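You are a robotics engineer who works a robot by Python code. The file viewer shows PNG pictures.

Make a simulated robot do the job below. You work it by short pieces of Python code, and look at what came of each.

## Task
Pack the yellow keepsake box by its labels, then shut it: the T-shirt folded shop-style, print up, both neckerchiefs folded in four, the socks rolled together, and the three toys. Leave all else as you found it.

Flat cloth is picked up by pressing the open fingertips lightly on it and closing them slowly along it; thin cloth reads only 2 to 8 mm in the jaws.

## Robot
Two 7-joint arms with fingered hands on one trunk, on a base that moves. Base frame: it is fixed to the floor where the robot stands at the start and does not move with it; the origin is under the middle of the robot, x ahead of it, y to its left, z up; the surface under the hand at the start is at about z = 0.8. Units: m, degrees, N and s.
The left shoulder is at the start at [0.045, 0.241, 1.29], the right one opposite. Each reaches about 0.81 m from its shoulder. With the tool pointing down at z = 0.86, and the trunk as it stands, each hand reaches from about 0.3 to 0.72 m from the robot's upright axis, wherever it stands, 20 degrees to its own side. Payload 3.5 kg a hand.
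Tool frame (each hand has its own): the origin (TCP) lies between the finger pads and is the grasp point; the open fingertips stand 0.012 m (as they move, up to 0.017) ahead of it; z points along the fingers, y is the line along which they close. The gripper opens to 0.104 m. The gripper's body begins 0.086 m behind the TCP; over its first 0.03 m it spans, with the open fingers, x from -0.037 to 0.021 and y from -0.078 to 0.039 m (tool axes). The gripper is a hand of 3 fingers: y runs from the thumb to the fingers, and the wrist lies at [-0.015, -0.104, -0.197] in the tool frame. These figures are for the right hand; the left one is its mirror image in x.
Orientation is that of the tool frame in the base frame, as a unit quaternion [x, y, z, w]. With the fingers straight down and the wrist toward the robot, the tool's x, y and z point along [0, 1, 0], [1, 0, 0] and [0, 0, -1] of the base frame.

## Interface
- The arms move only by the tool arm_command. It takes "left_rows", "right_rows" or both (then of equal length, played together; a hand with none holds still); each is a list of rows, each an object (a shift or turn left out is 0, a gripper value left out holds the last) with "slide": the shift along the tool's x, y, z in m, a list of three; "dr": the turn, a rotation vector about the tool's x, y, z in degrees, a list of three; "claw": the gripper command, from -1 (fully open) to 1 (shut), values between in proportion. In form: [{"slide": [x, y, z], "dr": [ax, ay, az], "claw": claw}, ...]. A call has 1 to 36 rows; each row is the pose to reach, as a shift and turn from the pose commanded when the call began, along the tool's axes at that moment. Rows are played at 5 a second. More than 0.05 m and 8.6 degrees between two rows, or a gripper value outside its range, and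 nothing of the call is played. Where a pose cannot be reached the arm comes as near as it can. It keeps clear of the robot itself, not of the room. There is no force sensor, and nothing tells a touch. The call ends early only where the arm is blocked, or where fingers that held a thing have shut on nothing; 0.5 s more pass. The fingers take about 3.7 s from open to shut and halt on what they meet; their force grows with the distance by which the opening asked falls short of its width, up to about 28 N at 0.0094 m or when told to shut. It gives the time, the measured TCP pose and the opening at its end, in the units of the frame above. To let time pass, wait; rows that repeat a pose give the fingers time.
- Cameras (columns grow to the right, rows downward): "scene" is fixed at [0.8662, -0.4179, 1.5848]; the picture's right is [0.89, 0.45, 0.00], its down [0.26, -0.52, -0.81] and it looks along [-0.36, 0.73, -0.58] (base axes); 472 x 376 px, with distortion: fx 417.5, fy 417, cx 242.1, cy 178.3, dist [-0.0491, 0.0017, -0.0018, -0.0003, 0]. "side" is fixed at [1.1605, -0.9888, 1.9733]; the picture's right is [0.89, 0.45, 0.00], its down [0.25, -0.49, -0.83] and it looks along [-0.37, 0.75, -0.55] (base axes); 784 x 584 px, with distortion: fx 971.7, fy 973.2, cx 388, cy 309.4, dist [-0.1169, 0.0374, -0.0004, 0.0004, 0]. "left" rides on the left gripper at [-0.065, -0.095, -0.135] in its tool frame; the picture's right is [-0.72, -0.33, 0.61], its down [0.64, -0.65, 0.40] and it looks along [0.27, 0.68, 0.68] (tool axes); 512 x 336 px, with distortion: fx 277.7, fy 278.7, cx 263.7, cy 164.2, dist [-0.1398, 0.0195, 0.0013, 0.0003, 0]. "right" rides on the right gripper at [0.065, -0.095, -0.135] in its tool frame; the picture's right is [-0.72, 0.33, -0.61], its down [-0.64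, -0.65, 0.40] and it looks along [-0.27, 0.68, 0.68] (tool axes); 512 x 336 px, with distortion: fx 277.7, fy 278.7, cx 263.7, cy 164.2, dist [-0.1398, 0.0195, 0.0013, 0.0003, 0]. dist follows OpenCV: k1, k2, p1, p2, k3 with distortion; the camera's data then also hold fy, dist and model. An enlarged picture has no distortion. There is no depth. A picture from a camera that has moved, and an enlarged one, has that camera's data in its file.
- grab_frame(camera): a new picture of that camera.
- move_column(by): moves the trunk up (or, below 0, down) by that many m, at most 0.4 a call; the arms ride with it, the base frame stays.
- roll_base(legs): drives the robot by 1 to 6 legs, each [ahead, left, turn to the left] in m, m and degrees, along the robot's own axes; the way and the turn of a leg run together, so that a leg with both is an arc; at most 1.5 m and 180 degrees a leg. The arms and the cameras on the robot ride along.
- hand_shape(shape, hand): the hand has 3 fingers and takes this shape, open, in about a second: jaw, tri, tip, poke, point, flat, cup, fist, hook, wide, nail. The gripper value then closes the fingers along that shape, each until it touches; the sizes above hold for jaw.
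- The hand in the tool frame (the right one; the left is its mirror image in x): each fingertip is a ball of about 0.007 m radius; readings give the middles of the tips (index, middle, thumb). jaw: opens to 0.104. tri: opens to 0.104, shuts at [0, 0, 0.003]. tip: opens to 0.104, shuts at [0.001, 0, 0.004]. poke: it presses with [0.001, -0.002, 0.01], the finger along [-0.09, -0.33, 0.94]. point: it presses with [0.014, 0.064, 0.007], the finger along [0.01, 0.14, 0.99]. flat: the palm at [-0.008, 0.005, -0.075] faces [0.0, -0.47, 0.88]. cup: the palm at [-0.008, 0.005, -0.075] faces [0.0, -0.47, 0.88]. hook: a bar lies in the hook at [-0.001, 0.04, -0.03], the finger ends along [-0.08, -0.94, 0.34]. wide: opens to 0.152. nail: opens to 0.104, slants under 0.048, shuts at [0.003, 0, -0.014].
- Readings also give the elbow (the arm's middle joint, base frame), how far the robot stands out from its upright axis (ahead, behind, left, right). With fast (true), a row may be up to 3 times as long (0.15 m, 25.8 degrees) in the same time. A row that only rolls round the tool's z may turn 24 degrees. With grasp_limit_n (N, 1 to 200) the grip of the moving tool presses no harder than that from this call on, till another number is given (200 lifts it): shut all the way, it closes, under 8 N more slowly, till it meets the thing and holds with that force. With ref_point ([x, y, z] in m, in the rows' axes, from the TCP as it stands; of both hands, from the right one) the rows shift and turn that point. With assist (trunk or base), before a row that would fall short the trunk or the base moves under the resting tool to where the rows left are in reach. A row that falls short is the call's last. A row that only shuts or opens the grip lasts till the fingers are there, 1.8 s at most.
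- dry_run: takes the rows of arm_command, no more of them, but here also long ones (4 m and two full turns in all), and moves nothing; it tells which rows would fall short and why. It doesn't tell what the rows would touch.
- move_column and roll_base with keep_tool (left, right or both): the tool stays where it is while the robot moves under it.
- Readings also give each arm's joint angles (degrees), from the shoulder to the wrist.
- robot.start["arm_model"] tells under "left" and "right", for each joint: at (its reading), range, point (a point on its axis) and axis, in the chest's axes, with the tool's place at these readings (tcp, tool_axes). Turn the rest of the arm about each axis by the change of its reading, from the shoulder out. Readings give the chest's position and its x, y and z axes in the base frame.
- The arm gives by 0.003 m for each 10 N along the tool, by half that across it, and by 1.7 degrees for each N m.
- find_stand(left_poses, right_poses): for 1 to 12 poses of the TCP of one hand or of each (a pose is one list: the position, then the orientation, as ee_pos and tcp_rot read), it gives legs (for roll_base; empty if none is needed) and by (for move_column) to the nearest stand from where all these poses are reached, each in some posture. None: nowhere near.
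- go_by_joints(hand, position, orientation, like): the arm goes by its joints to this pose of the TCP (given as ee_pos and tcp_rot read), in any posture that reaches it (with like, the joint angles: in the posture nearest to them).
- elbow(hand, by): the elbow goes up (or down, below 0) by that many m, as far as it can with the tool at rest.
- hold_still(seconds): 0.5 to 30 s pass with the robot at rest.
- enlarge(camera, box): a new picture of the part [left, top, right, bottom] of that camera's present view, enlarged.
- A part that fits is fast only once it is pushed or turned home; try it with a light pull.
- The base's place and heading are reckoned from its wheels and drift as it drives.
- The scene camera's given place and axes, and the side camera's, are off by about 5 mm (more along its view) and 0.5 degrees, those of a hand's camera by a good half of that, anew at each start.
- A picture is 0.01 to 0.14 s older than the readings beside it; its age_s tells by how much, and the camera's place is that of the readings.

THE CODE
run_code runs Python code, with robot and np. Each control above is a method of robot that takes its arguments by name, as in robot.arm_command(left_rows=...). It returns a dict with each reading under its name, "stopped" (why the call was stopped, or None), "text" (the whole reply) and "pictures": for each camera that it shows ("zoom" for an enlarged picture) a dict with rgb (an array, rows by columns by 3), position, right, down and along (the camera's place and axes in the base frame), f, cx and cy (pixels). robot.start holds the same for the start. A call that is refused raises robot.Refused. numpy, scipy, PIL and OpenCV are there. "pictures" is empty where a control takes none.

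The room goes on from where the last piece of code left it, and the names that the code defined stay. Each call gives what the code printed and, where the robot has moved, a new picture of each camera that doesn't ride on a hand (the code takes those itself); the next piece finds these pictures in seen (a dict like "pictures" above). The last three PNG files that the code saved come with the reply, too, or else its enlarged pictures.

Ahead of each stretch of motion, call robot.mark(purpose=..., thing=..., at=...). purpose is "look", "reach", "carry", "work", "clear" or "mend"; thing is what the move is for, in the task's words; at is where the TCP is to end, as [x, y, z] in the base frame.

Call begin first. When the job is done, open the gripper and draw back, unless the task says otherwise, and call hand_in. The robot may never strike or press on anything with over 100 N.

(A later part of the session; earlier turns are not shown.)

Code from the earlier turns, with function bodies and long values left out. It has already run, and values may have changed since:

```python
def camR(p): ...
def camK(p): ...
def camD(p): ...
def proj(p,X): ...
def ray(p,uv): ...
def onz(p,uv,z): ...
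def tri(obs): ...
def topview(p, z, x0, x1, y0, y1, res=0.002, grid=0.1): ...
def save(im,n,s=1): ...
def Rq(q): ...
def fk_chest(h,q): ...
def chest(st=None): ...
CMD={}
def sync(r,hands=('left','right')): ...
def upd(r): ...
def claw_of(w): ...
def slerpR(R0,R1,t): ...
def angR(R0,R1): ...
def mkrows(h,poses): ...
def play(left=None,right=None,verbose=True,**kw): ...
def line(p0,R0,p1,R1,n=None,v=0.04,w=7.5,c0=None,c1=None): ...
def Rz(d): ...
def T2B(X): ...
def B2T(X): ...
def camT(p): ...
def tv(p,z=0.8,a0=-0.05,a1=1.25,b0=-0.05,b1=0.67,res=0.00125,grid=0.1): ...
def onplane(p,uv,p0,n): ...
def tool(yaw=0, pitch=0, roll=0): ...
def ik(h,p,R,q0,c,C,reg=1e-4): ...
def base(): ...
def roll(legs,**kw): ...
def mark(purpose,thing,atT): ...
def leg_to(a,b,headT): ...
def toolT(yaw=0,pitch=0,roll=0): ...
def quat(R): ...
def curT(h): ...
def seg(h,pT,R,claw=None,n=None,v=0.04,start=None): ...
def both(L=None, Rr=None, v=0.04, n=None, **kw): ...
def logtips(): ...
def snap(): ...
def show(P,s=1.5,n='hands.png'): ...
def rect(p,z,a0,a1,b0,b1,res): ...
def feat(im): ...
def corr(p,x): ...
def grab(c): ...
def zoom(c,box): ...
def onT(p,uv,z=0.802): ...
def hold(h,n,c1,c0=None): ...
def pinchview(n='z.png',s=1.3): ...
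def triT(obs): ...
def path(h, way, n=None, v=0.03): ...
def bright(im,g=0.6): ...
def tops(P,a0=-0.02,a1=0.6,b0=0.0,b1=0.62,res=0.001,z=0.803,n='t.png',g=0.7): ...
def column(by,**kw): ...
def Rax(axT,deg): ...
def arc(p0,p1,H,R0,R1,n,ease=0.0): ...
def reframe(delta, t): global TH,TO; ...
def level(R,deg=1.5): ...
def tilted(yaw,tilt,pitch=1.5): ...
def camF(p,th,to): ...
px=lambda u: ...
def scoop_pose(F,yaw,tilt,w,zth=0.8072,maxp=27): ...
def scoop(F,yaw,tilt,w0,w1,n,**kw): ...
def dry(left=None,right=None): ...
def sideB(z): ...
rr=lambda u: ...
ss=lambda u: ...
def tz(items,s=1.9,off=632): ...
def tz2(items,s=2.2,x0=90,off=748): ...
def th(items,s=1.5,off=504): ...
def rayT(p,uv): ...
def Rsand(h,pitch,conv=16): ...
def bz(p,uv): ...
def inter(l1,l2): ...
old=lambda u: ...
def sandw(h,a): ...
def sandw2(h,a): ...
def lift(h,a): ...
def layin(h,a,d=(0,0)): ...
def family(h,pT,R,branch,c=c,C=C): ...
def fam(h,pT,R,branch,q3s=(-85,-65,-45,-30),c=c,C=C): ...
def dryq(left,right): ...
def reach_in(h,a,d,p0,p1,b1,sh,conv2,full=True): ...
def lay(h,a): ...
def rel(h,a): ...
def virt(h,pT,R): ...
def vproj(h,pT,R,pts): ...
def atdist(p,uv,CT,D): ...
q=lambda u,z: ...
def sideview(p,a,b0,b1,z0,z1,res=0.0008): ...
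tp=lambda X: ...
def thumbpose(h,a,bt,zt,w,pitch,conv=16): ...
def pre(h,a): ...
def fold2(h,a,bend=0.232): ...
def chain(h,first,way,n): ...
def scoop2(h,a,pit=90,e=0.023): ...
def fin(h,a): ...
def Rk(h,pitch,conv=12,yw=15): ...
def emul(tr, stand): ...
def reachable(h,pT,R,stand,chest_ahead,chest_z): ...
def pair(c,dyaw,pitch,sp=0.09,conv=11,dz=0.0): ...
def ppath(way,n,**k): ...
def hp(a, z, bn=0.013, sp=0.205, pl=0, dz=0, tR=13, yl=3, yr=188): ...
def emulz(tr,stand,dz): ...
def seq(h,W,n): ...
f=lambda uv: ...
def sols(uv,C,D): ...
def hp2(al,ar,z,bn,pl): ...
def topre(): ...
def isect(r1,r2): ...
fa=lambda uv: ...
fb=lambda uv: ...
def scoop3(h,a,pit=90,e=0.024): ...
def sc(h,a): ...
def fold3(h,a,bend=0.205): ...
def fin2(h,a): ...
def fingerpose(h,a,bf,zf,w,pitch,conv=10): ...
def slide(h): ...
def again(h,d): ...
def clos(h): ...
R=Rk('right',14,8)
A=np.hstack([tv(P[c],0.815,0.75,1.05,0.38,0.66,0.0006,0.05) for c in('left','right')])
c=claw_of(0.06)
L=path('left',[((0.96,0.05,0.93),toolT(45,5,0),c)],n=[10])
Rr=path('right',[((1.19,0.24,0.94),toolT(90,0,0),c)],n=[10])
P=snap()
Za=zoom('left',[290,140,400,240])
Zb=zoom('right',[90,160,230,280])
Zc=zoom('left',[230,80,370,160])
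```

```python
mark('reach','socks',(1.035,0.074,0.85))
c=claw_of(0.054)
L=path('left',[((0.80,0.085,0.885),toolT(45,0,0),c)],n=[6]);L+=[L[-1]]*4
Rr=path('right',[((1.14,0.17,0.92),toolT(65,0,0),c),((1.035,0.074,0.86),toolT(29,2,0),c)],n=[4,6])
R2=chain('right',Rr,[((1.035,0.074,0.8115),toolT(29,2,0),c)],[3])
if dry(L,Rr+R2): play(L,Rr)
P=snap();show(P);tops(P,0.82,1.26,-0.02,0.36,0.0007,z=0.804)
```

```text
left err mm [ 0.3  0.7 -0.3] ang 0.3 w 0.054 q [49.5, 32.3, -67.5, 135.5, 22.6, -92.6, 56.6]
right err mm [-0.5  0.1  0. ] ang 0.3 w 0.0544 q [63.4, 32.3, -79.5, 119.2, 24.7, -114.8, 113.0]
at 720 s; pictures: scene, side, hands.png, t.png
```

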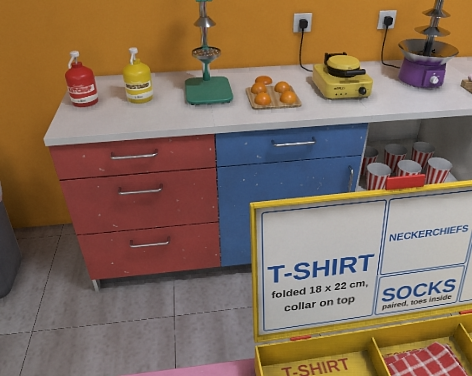

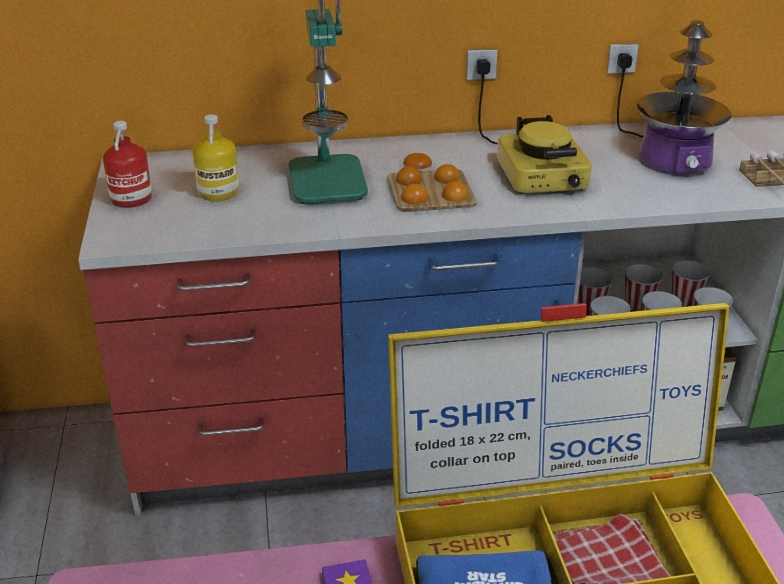

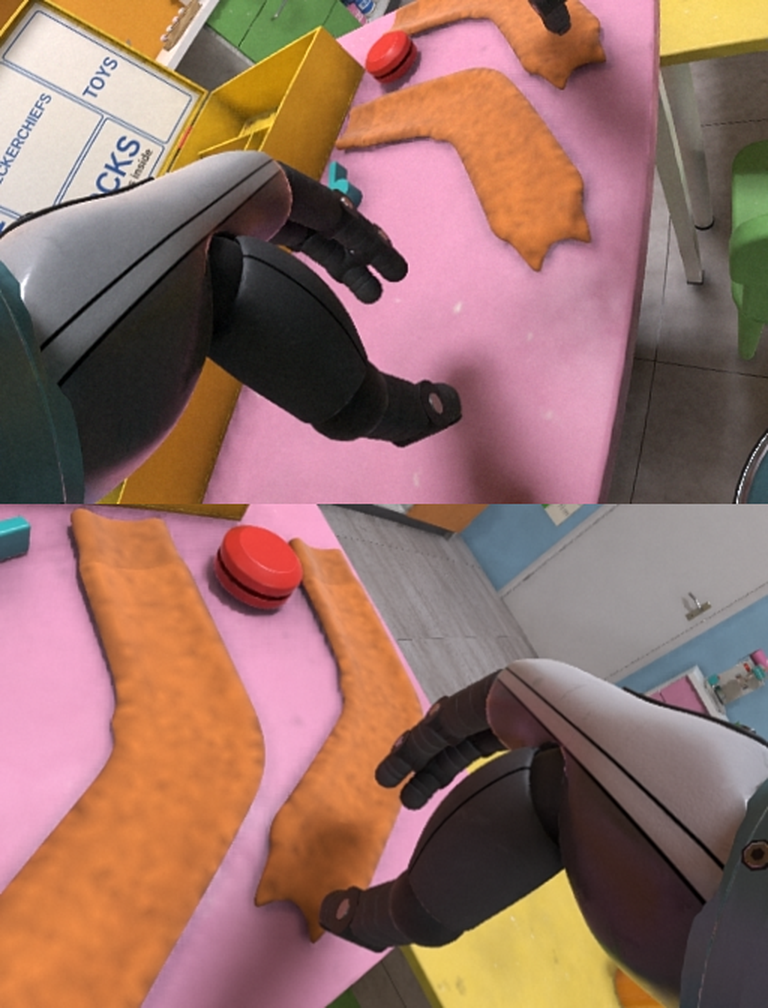

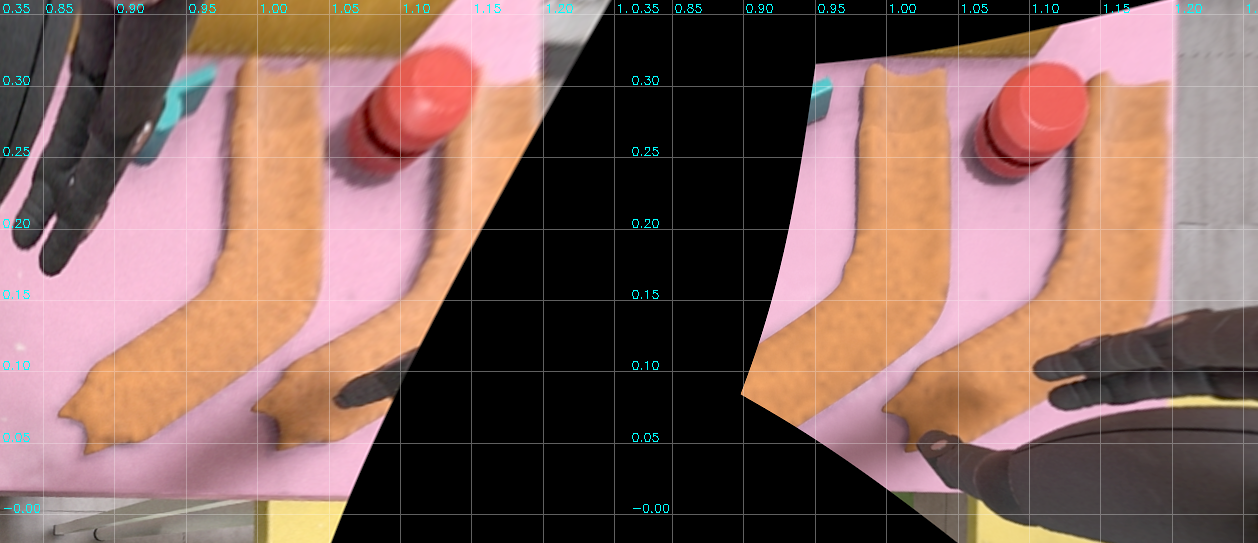

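```python
mark('reach','socks',(1.033,0.075,0.8115))
RR=toolT(29,2,0)
Rr=path('right',[((1.032,0.075,0.8118),RR,c),((1.032,0.075,0.8118),RR,claw_of(0.02)),((1.032,0.075,0.814),RR,1.0)],n=[4,7,4])
if dry(None,Rr): play(None,Rr,grasp_limit_n=10)
logtips()
Za=zoom('left',[300,0,440,80]);Zb=zoom('right',[150,150,340,290]);save(bright(np.hstack([Za['rgb'],Zb['rgb']]),0.7),'a.png',1.5)
```

```text
right err mm [ 0.  -0.2 -0.2] ang 0.3 w 0.0089 q [59.1, 31.2, -82.4, 114.0, 19.4, -109.2, 113.9]
left -0.04 0.054 [[-0.0061, 0.0344, 0.0045], [0.0104, 0.0336, 0.0041], [-0.001, -0.0348, 0.0027]]
right 1.0 0.0089 [[0.0054, 0.0079, 0.0026], [-0.0119, 0.0096, 0.0033], [0.0012, -0.0049, 0.0005]]
at 725 s; pictures: scene, side, a.png
```

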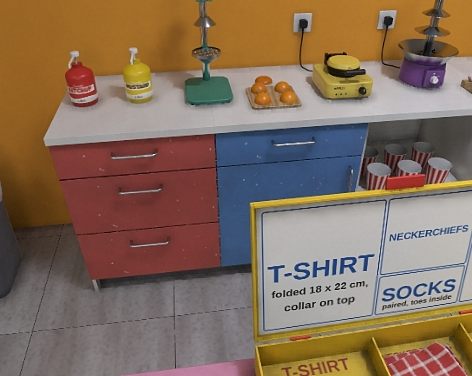

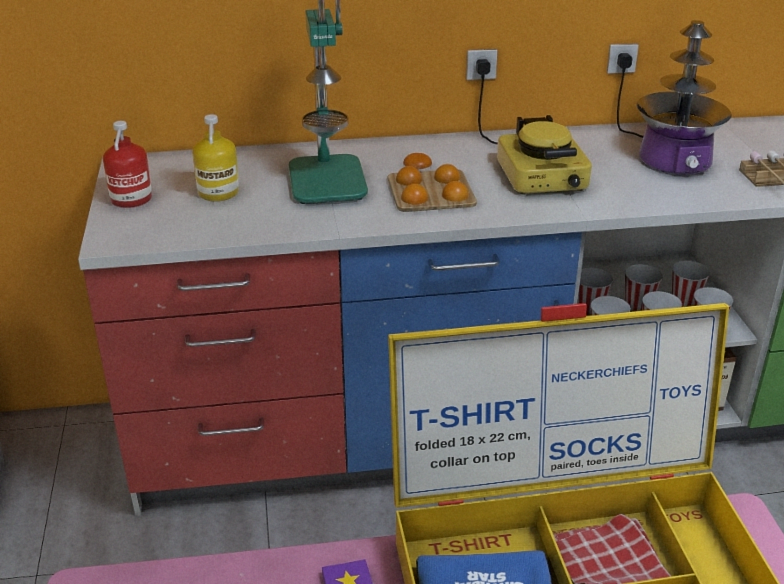

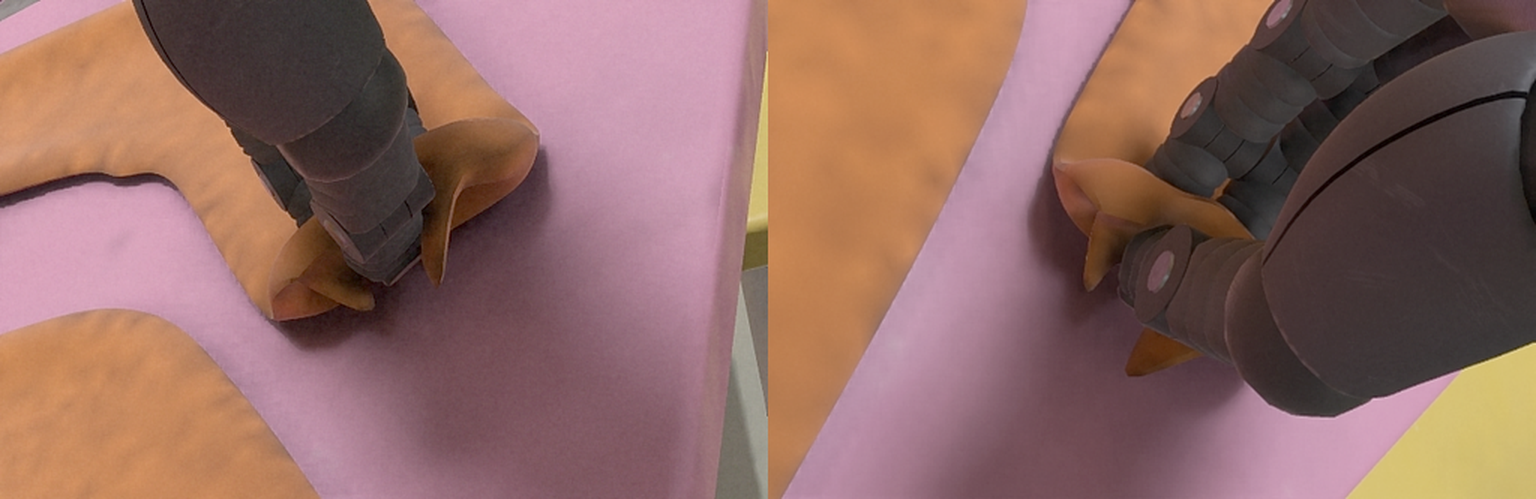

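```python
mark('reach','socks',(0.896,0.075,0.812))
RL=toolT(33,2,0)
Rr=path('right',[((1.045,0.082,0.87),toolT(35,2,0),1.0),((1.10,0.12,0.97),toolT(58,4,0),1.0)],n=[3,5])
L=[(CMD['left'][0],CMD['left'][1],c)]*3
L+=chain('left',L,[((0.893,0.075,0.855),RL,c),((0.8955,0.075,0.8118),RL,c),((0.8955,0.075,0.8118),RL,claw_of(0.02)),((0.8955,0.075,0.814),RL,1.0)],[5,4,7,4])
if dry(L,Rr): play(L,Rr,grasp_limit_n=10)
logtips()
P=snap();show(P)
```

```text
left err mm [-0.5  0.7 -0.6] ang 0.2 w 0.0096 q [48.9, 19.9, -75.7, 113.5, 17.2, -74.3, 47.4]
right err mm [0.2 0.1 0.1] ang 0.4 w 0.0059 q [77.5, 49.4, -71.6, 122.6, 39.4, -91.2, 78.0]
left 1.0 0.0096 [[-0.0062, 0.0092, 0.0029], [0.011, 0.0105, 0.003], [-0.0012, -0.0056, 0.001]]
right 1.0 0.0059 [[0.0053, 0.0087, 0.0038], [-0.0105, 0.0067, 0.0035], [0.0012, -0.0049, 0.0005]]
at 730 s; pictures: scene, side, hands.png
```

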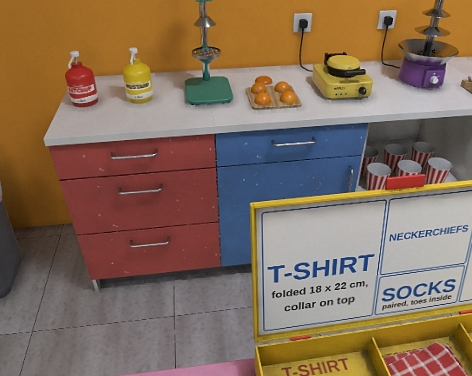

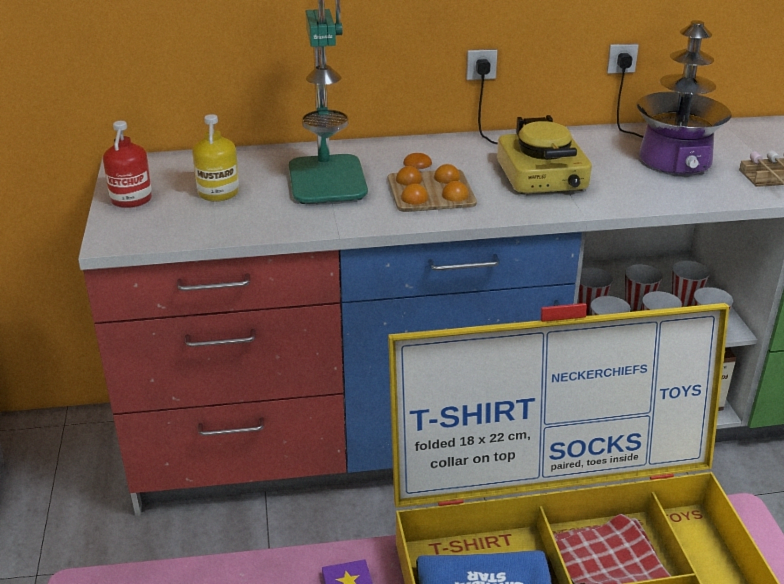

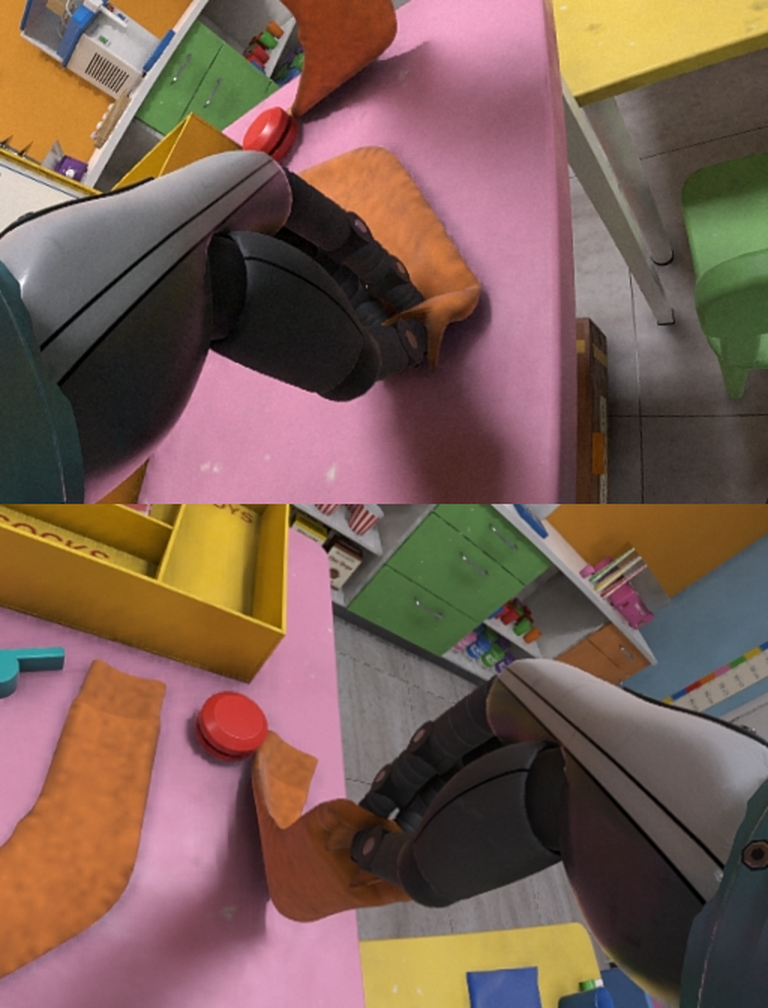

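```python
mark('carry','socks',(1.0,0.19,1.14))
L=path('left',[((0.915,0.088,0.88),toolT(36,3,0)),((0.96,0.16,1.02),toolT(55,6,0)),((0.90,0.23,1.14),toolT(72,10,0))],n=[3,5,5])
Rr=path('right',[((1.125,0.17,1.06),toolT(70,8,0)),((1.13,0.17,1.14),toolT(76,10,0))],n=[6,7])
if dry(L,Rr): play(L,Rr)
P=snap();show(P)
```

```text
left err mm [-0.6  0.5 -0.7] ang 0.2 w 0.0063 q [102.0, 13.4, -70.3, 98.2, 48.6, -102.9, 75.0]
right err mm [-0.6  0.1 -0.5] ang 0.4 w 0.0059 q [95.2, 48.9, -61.3, 107.3, 60.8, -84.0, 46.1]
at 735 s; pictures: scene, side, hands.png
```

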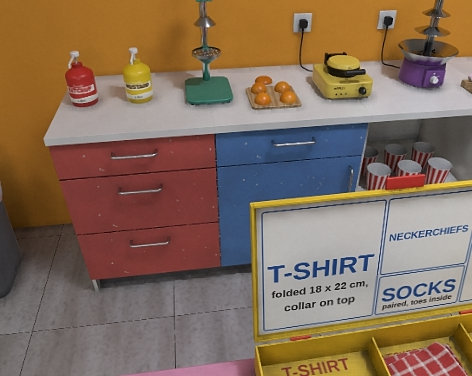

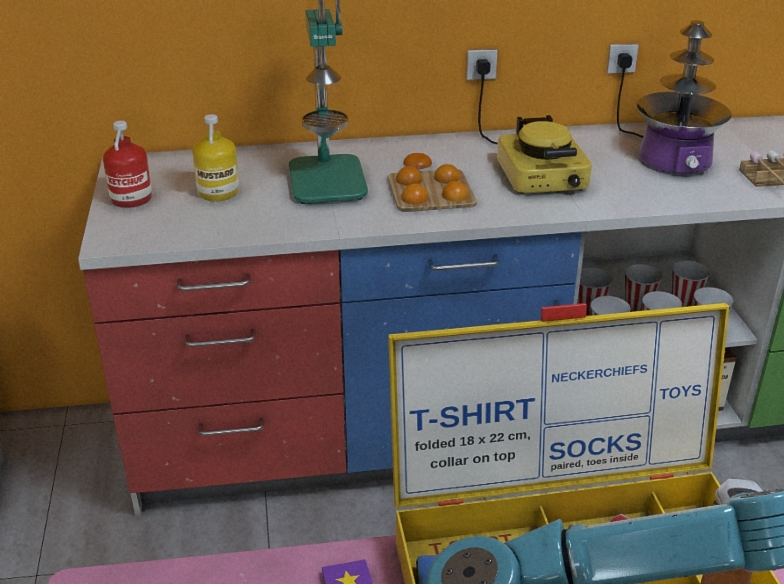

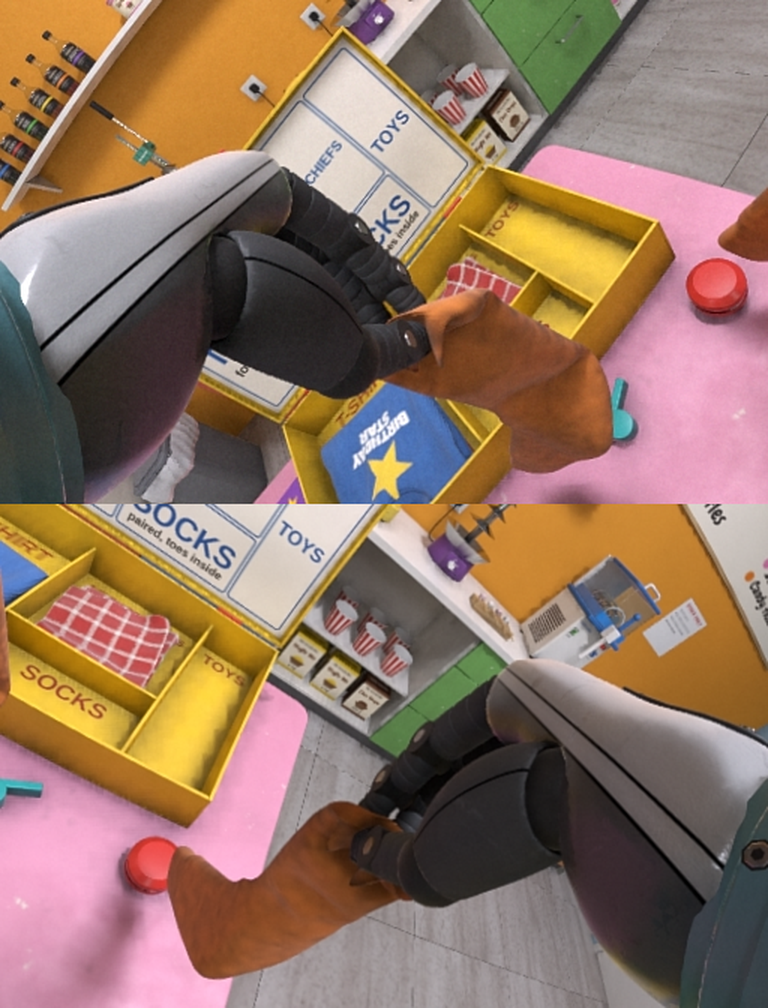

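```python
mark('carry','socks',(0.45,0.27,1.12))
r=roll([leg_to(0.535,-0.33,90)])
print(curT('left'),curT('right'))
L=path('left',[((0.24,0.20,1.13),toolT(70,6,0))],n=[10]);Rr=path('right',[((0.47,0.29,1.12),toolT(100,14,0))],n=[10])
if dry(L,Rr): play(L,Rr)
P=snap();show(P)
```

```text
stopped None base T [ 0.5446 -0.3299] head T 90.0
[0.527  0.2185 1.1394] [0.7639 0.2422 1.1401]
left err mm [-0.3  0.8  0.1] ang 0.2 w 0.0067 q [88.4, 64.7, -52.5, 107.2, 79.4, -78.1, 20.0]
right err mm [ 0.5  0.3 -0.2] ang 0.3 w 0.0059 q [100.1, 0.2, -72.9, 73.2, 42.6, -81.1, 59.3]
at 742 s; pictures: scene, side, hands.png
```

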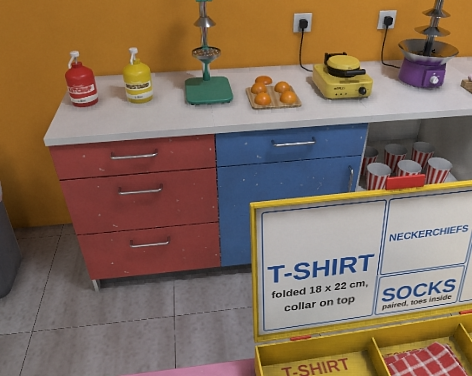

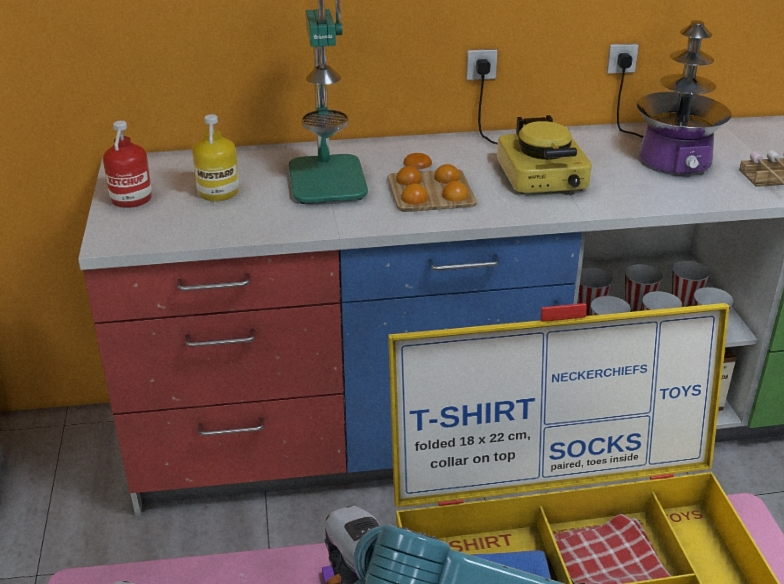

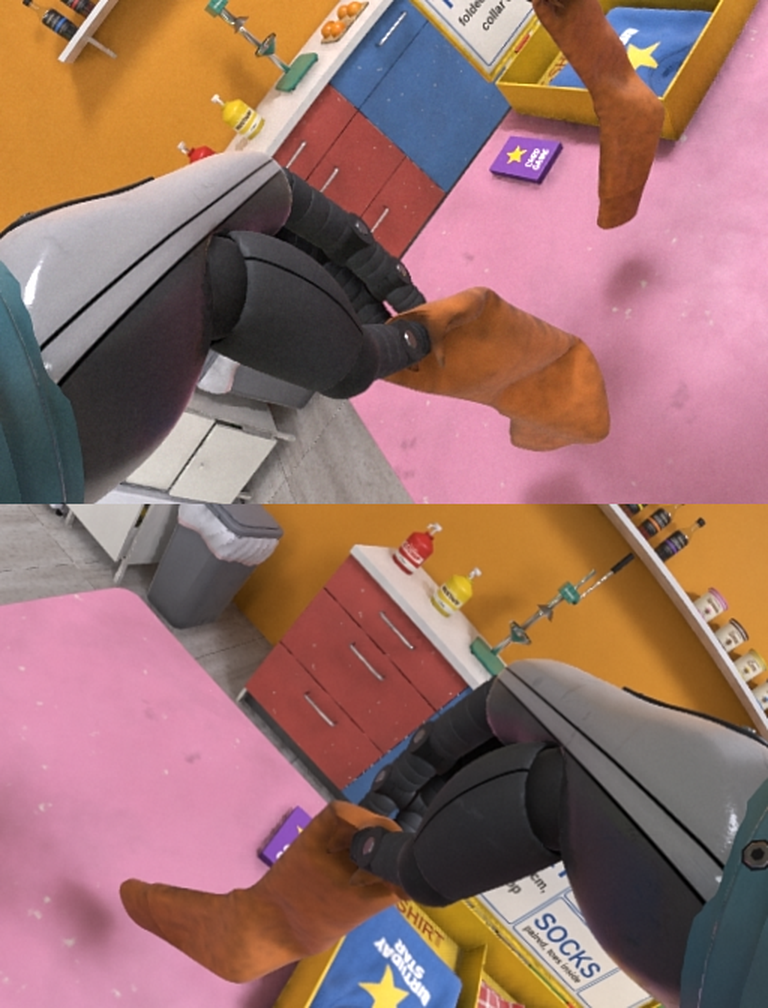

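```python
Za=zoom('left',[345,0,465,165]);Zb=zoom('right',[70,180,290,330]);save(bright(np.hstack([Za['rgb'],Zb['rgb']]),0.7),'a.png',1.5)
th([('cuffA',(601,226),(128,881)),('cuffB',(633,217),(128,915)),('heel',(662,108),(240,982)),('instep',(600,118),(252,887))])
```

```text
cuffA [0.399 0.298 0.904] [0.0037 0.0037]
cuffB [0.418 0.278 0.905] [0.0064 0.0064]
heel [0.496 0.272 0.965] [0.0041 0.0041]
instep [0.461 0.309 0.987] [0.0072 0.0072]
at 745 s; pictures: a.png
```

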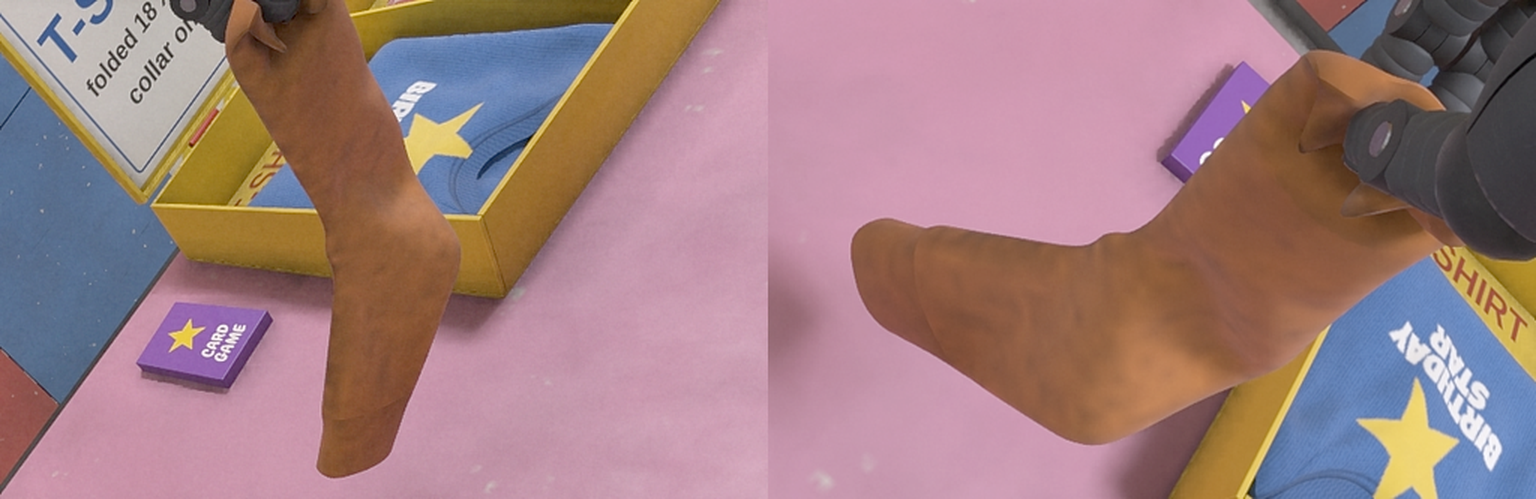

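```python
mark('carry','socks',(0.452,0.062,0.823))
LAY=[((0.495,0.315,1.065),92,16),((0.495,0.30,1.025),88,18),((0.482,0.22,0.935),80,16),((0.465,0.13,0.862),72,10),((0.452,0.062,0.823),68,4)]
Rr=path('right',[(p,toolT(y,pt,0)) for p,y,pt in LAY],n=[3,2,5,5,4])
if dry(None,Rr): play(None,Rr)
P=snap();show(P);tops(P,0.30,0.64,0.0,0.40,0.0007,z=0.804)
```

```text
right err mm [ 0.1 -0.3 -0.5] ang 0.1 w 0.0059 q [61.6, -10.7, -93.4, 89.2, 17.1, -112.9, 113.3]
at 749 s; pictures: scene, side, hands.png, t.png
```

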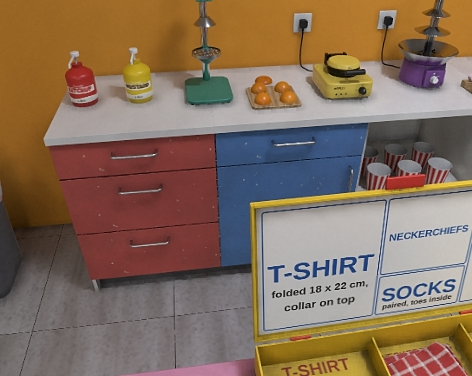

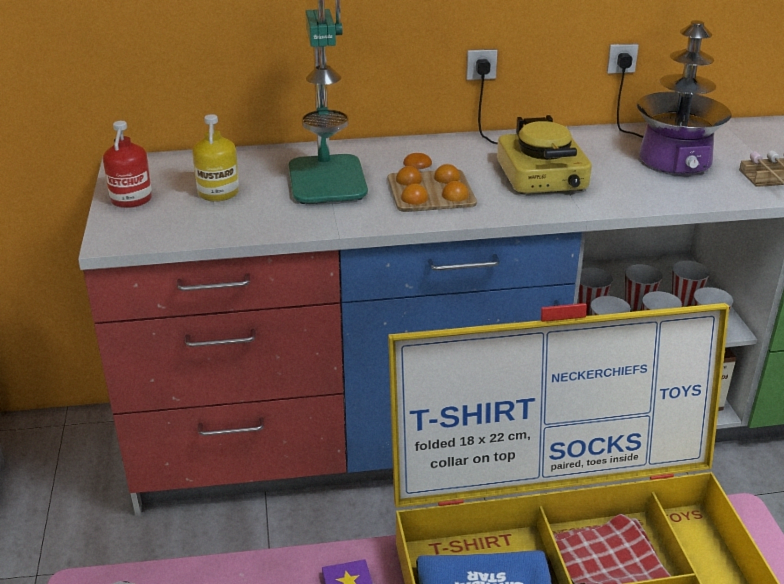

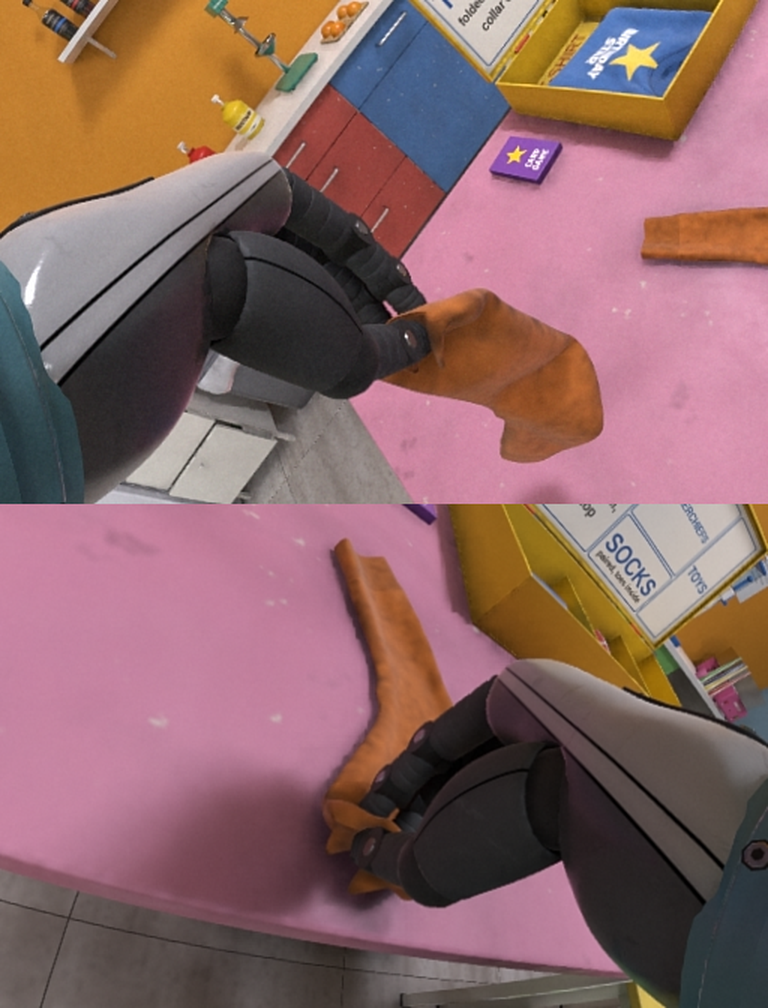

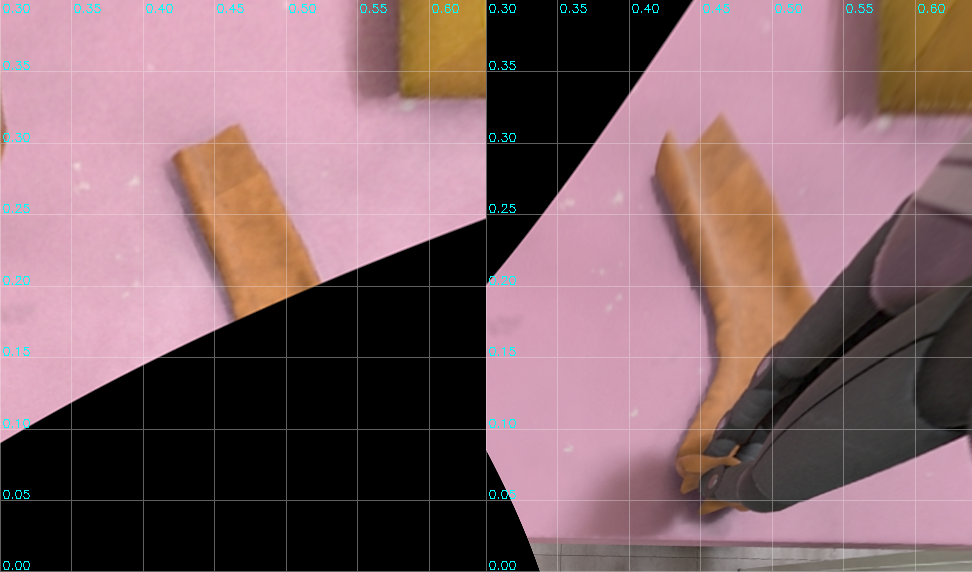

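```python
pts=[(0.452,0.06,0.81),(0.505,0.17,0.81),(0.443,0.30,0.81)]
for p,y,pt in(((0.68,0.20,0.90),140,15),((0.68,0.24,0.90),150,20),((0.70,0.22,0.88),135,25),((0.66,0.25,0.90),125,15)): print(p,y,pt,vproj('right',p,toolT(y,pt,0),pts))
c=claw_of(0.03)
mark('clear','socks',(0.68,0.22,0.90))
Rr=[(CMD['right'][0],CMD['right'][1],c)]*2
Rr+=chain('right',Rr,[((0.453,0.063,0.85),toolT(70,4,0),c),((0.55,0.12,0.90),toolT(95,10,0),c),((0.69,0.22,0.90),toolT(135,20,0),c)],[2,4,6])
L=[(CMD['left'][0],CMD['left'][1],None)]*6
L+=chain('left',L,[((0.47,0.29,1.12),toolT(92,14,0))],[8])
if dry(L,Rr): play(L,Rr)
P=snap();show(P);tops(P,0.30,0.64,0.0,0.40,0.0007,z=0.804)
```

```text
(0.68, 0.2, 0.9) 140 15 [[16, 35], [125, 105], [208, 101]]
(0.68, 0.24, 0.9) 150 20 [[15, 30], [108, 105], [200, 119]]
(0.7, 0.22, 0.88) 135 25 [[-46, 7], [81, 86], [168, 93]]
(0.66, 0.25, 0.9) 125 15 [[-9223372036854775808, -9223372036854775808], [26, 116], [140, 82]]
left err mm [ 0.6  0.2 -0.5] ang 0.2 w 0.0067 q [96.5, 20.9, -69.5, 93.0, 41.3, -90.5, 64.4]
right err mm [0.5 0.5 0.2] ang 0.2 w 0.0307 q [95.5, 52.4, -113.2, 104.5, 42.5, -12.2, 43.6]
at 755 s; pictures: scene, side, hands.png, t.png
```

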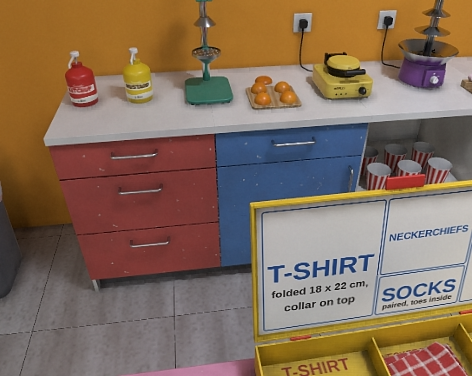

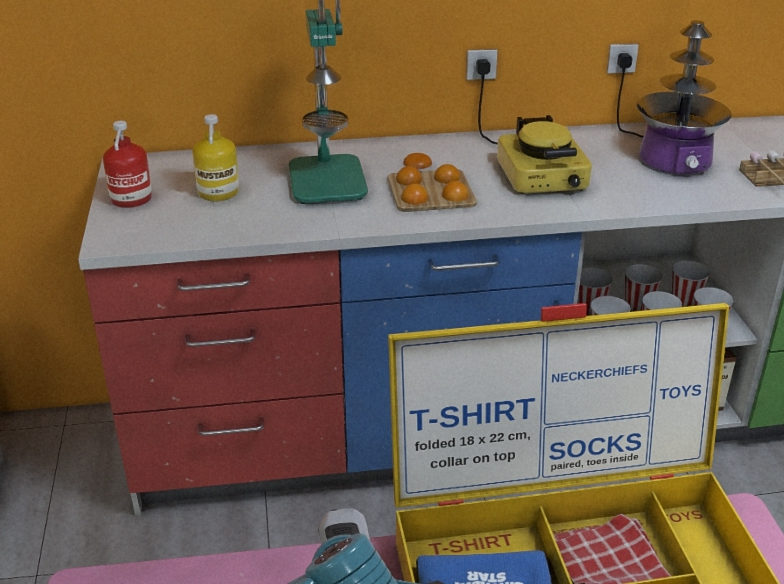

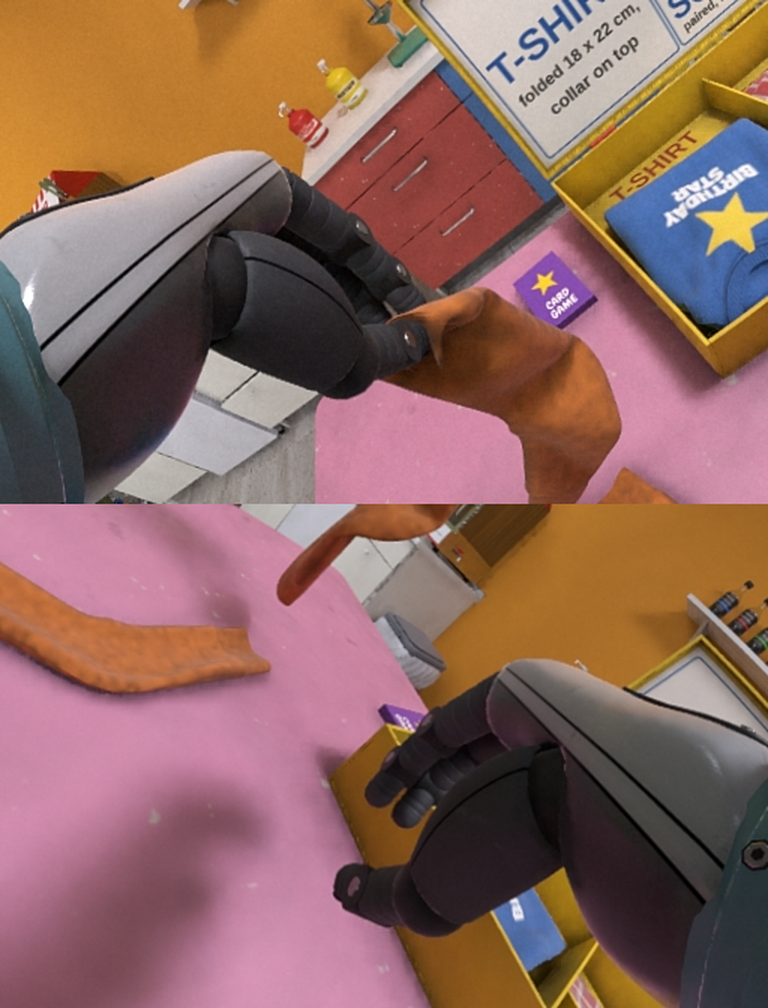

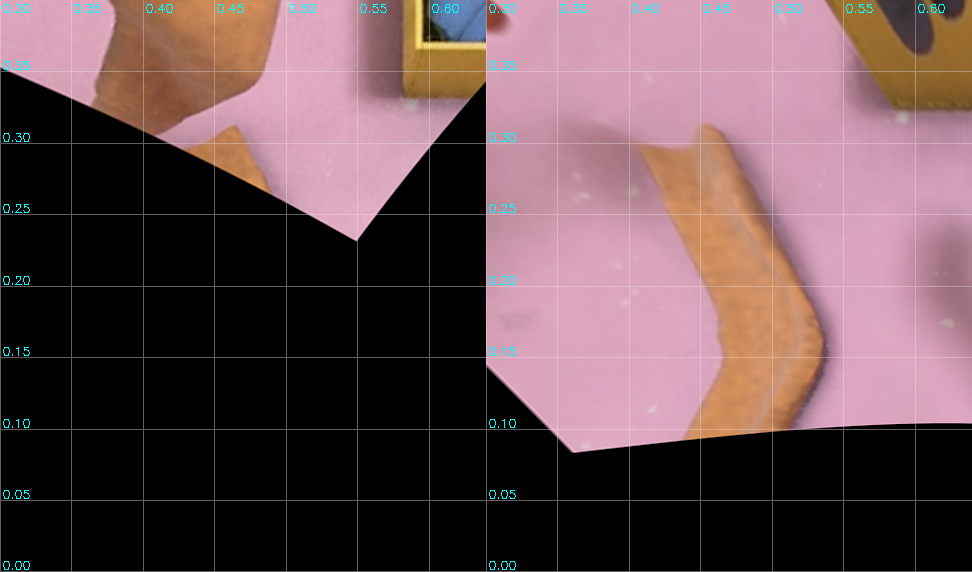

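```python
mark('carry','socks',(0.454,0.066,0.835))
LAY2=[((0.495,0.315,1.07),92,16),((0.495,0.30,1.03),88,18),((0.482,0.22,0.94),80,16),((0.466,0.135,0.872),72,10),((0.457,0.085,0.845),67,4)]
L=path('left',[(p,toolT(y,pt,0)) for p,y,pt in LAY2],n=[3,2,5,5,3])
print(vproj('right',(0.69,0.22,0.90),toolT(154,16,0),pts))
Rr=path('right',[((0.69,0.22,0.90),toolT(154,16,0))],n=[6])
if dry(L,Rr): play(L,Rr)
P=snap();show(P);tops(P,0.30,0.64,0.0,0.40,0.0007,z=0.808)
```

```text
[[62, 31], [144, 103], [228, 119]]
left err mm [ 0.6 -0.4 -0.4] ang 0.3 w 0.0067 q [65.8, 42.6, -90.2, 129.0, 19.3, -71.4, 71.1]
right err mm [ 0.2 -0.5  0. ] ang 0.1 w 0.0307 q [116.7, 35.6, -146.5, 91.0, 31.5, 19.8, 62.5]
at 760 s; pictures: scene, side, hands.png, t.png
```

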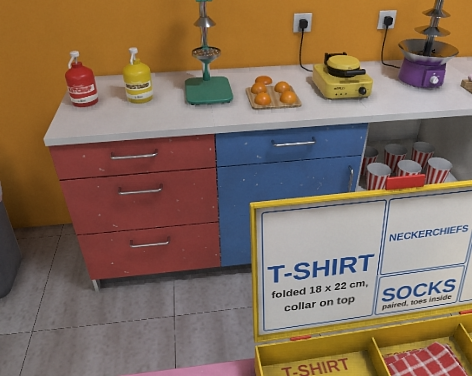

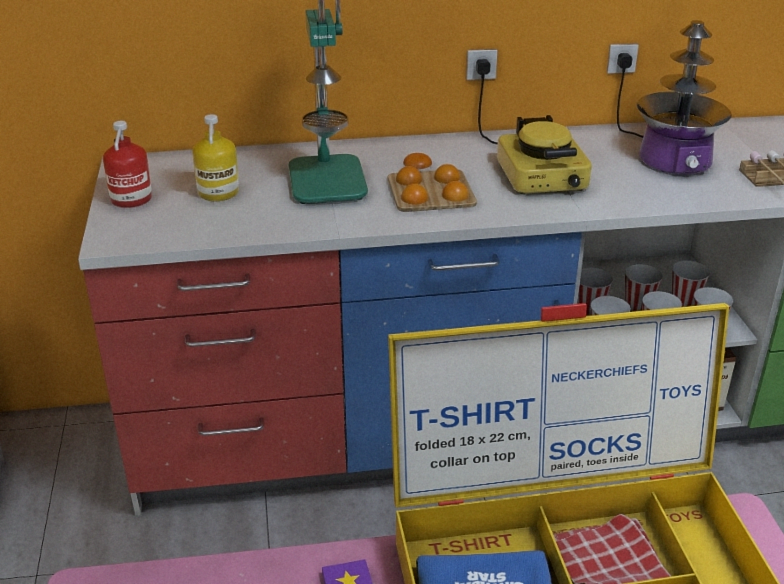

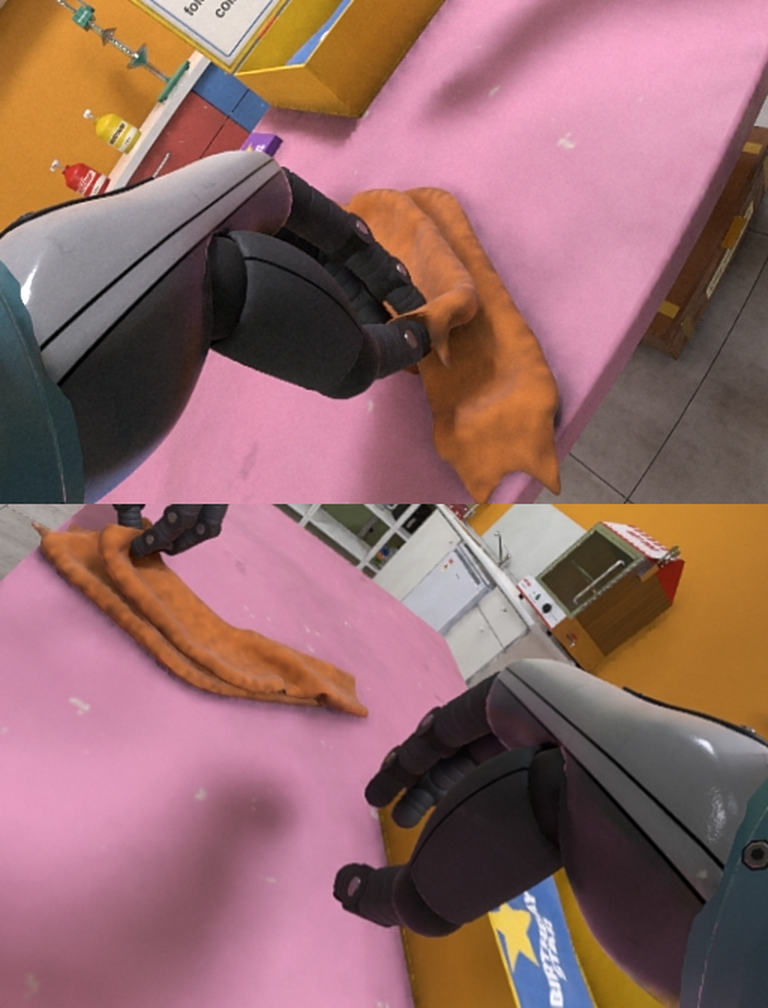

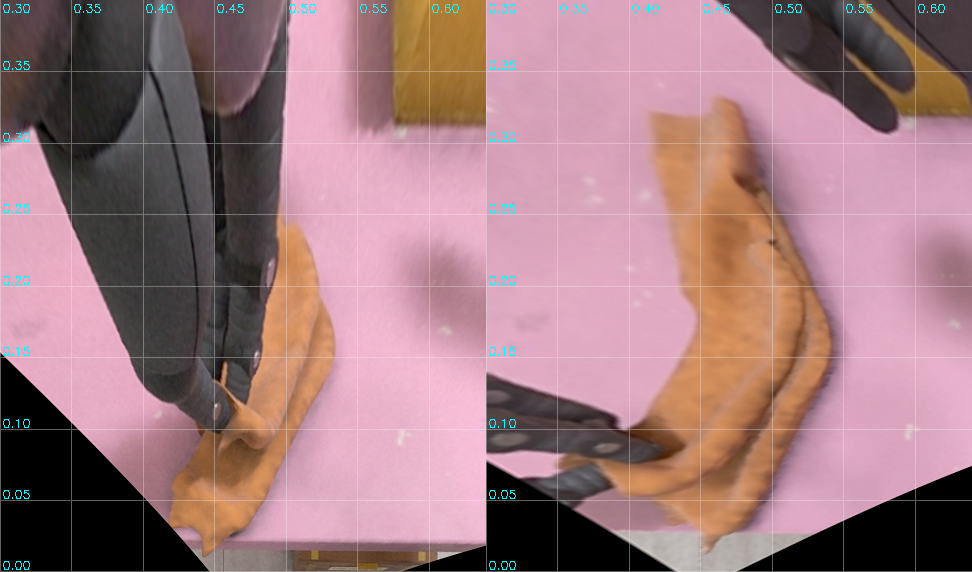

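```python
mark('carry','socks',(0.455,0.063,0.83))
c=claw_of(0.03)
L=path('left',[((0.455,0.062,0.829),toolT(65,4,0))],n=[3])
L+=[(L[-1][0],L[-1][1],c)]*2
L+=chain('left',L,[((0.455,0.062,0.858),toolT(65,4,0),c),((0.44,0.065,0.885),toolT(63,4,0),claw_of(0.05))],[2,3])
if dry(L,None): play(L,None)
P=snap();show(P);tops(P,0.30,0.64,-0.02,0.38,0.0007,z=0.81)
```

```text
left err mm [0.5 0.2 0.1] ang 0.3 w 0.0474 q [70.8, 48.8, -89.5, 137.6, 25.5, -71.6, 68.2]
at 763 s; pictures: scene, side, hands.png, t.png
```

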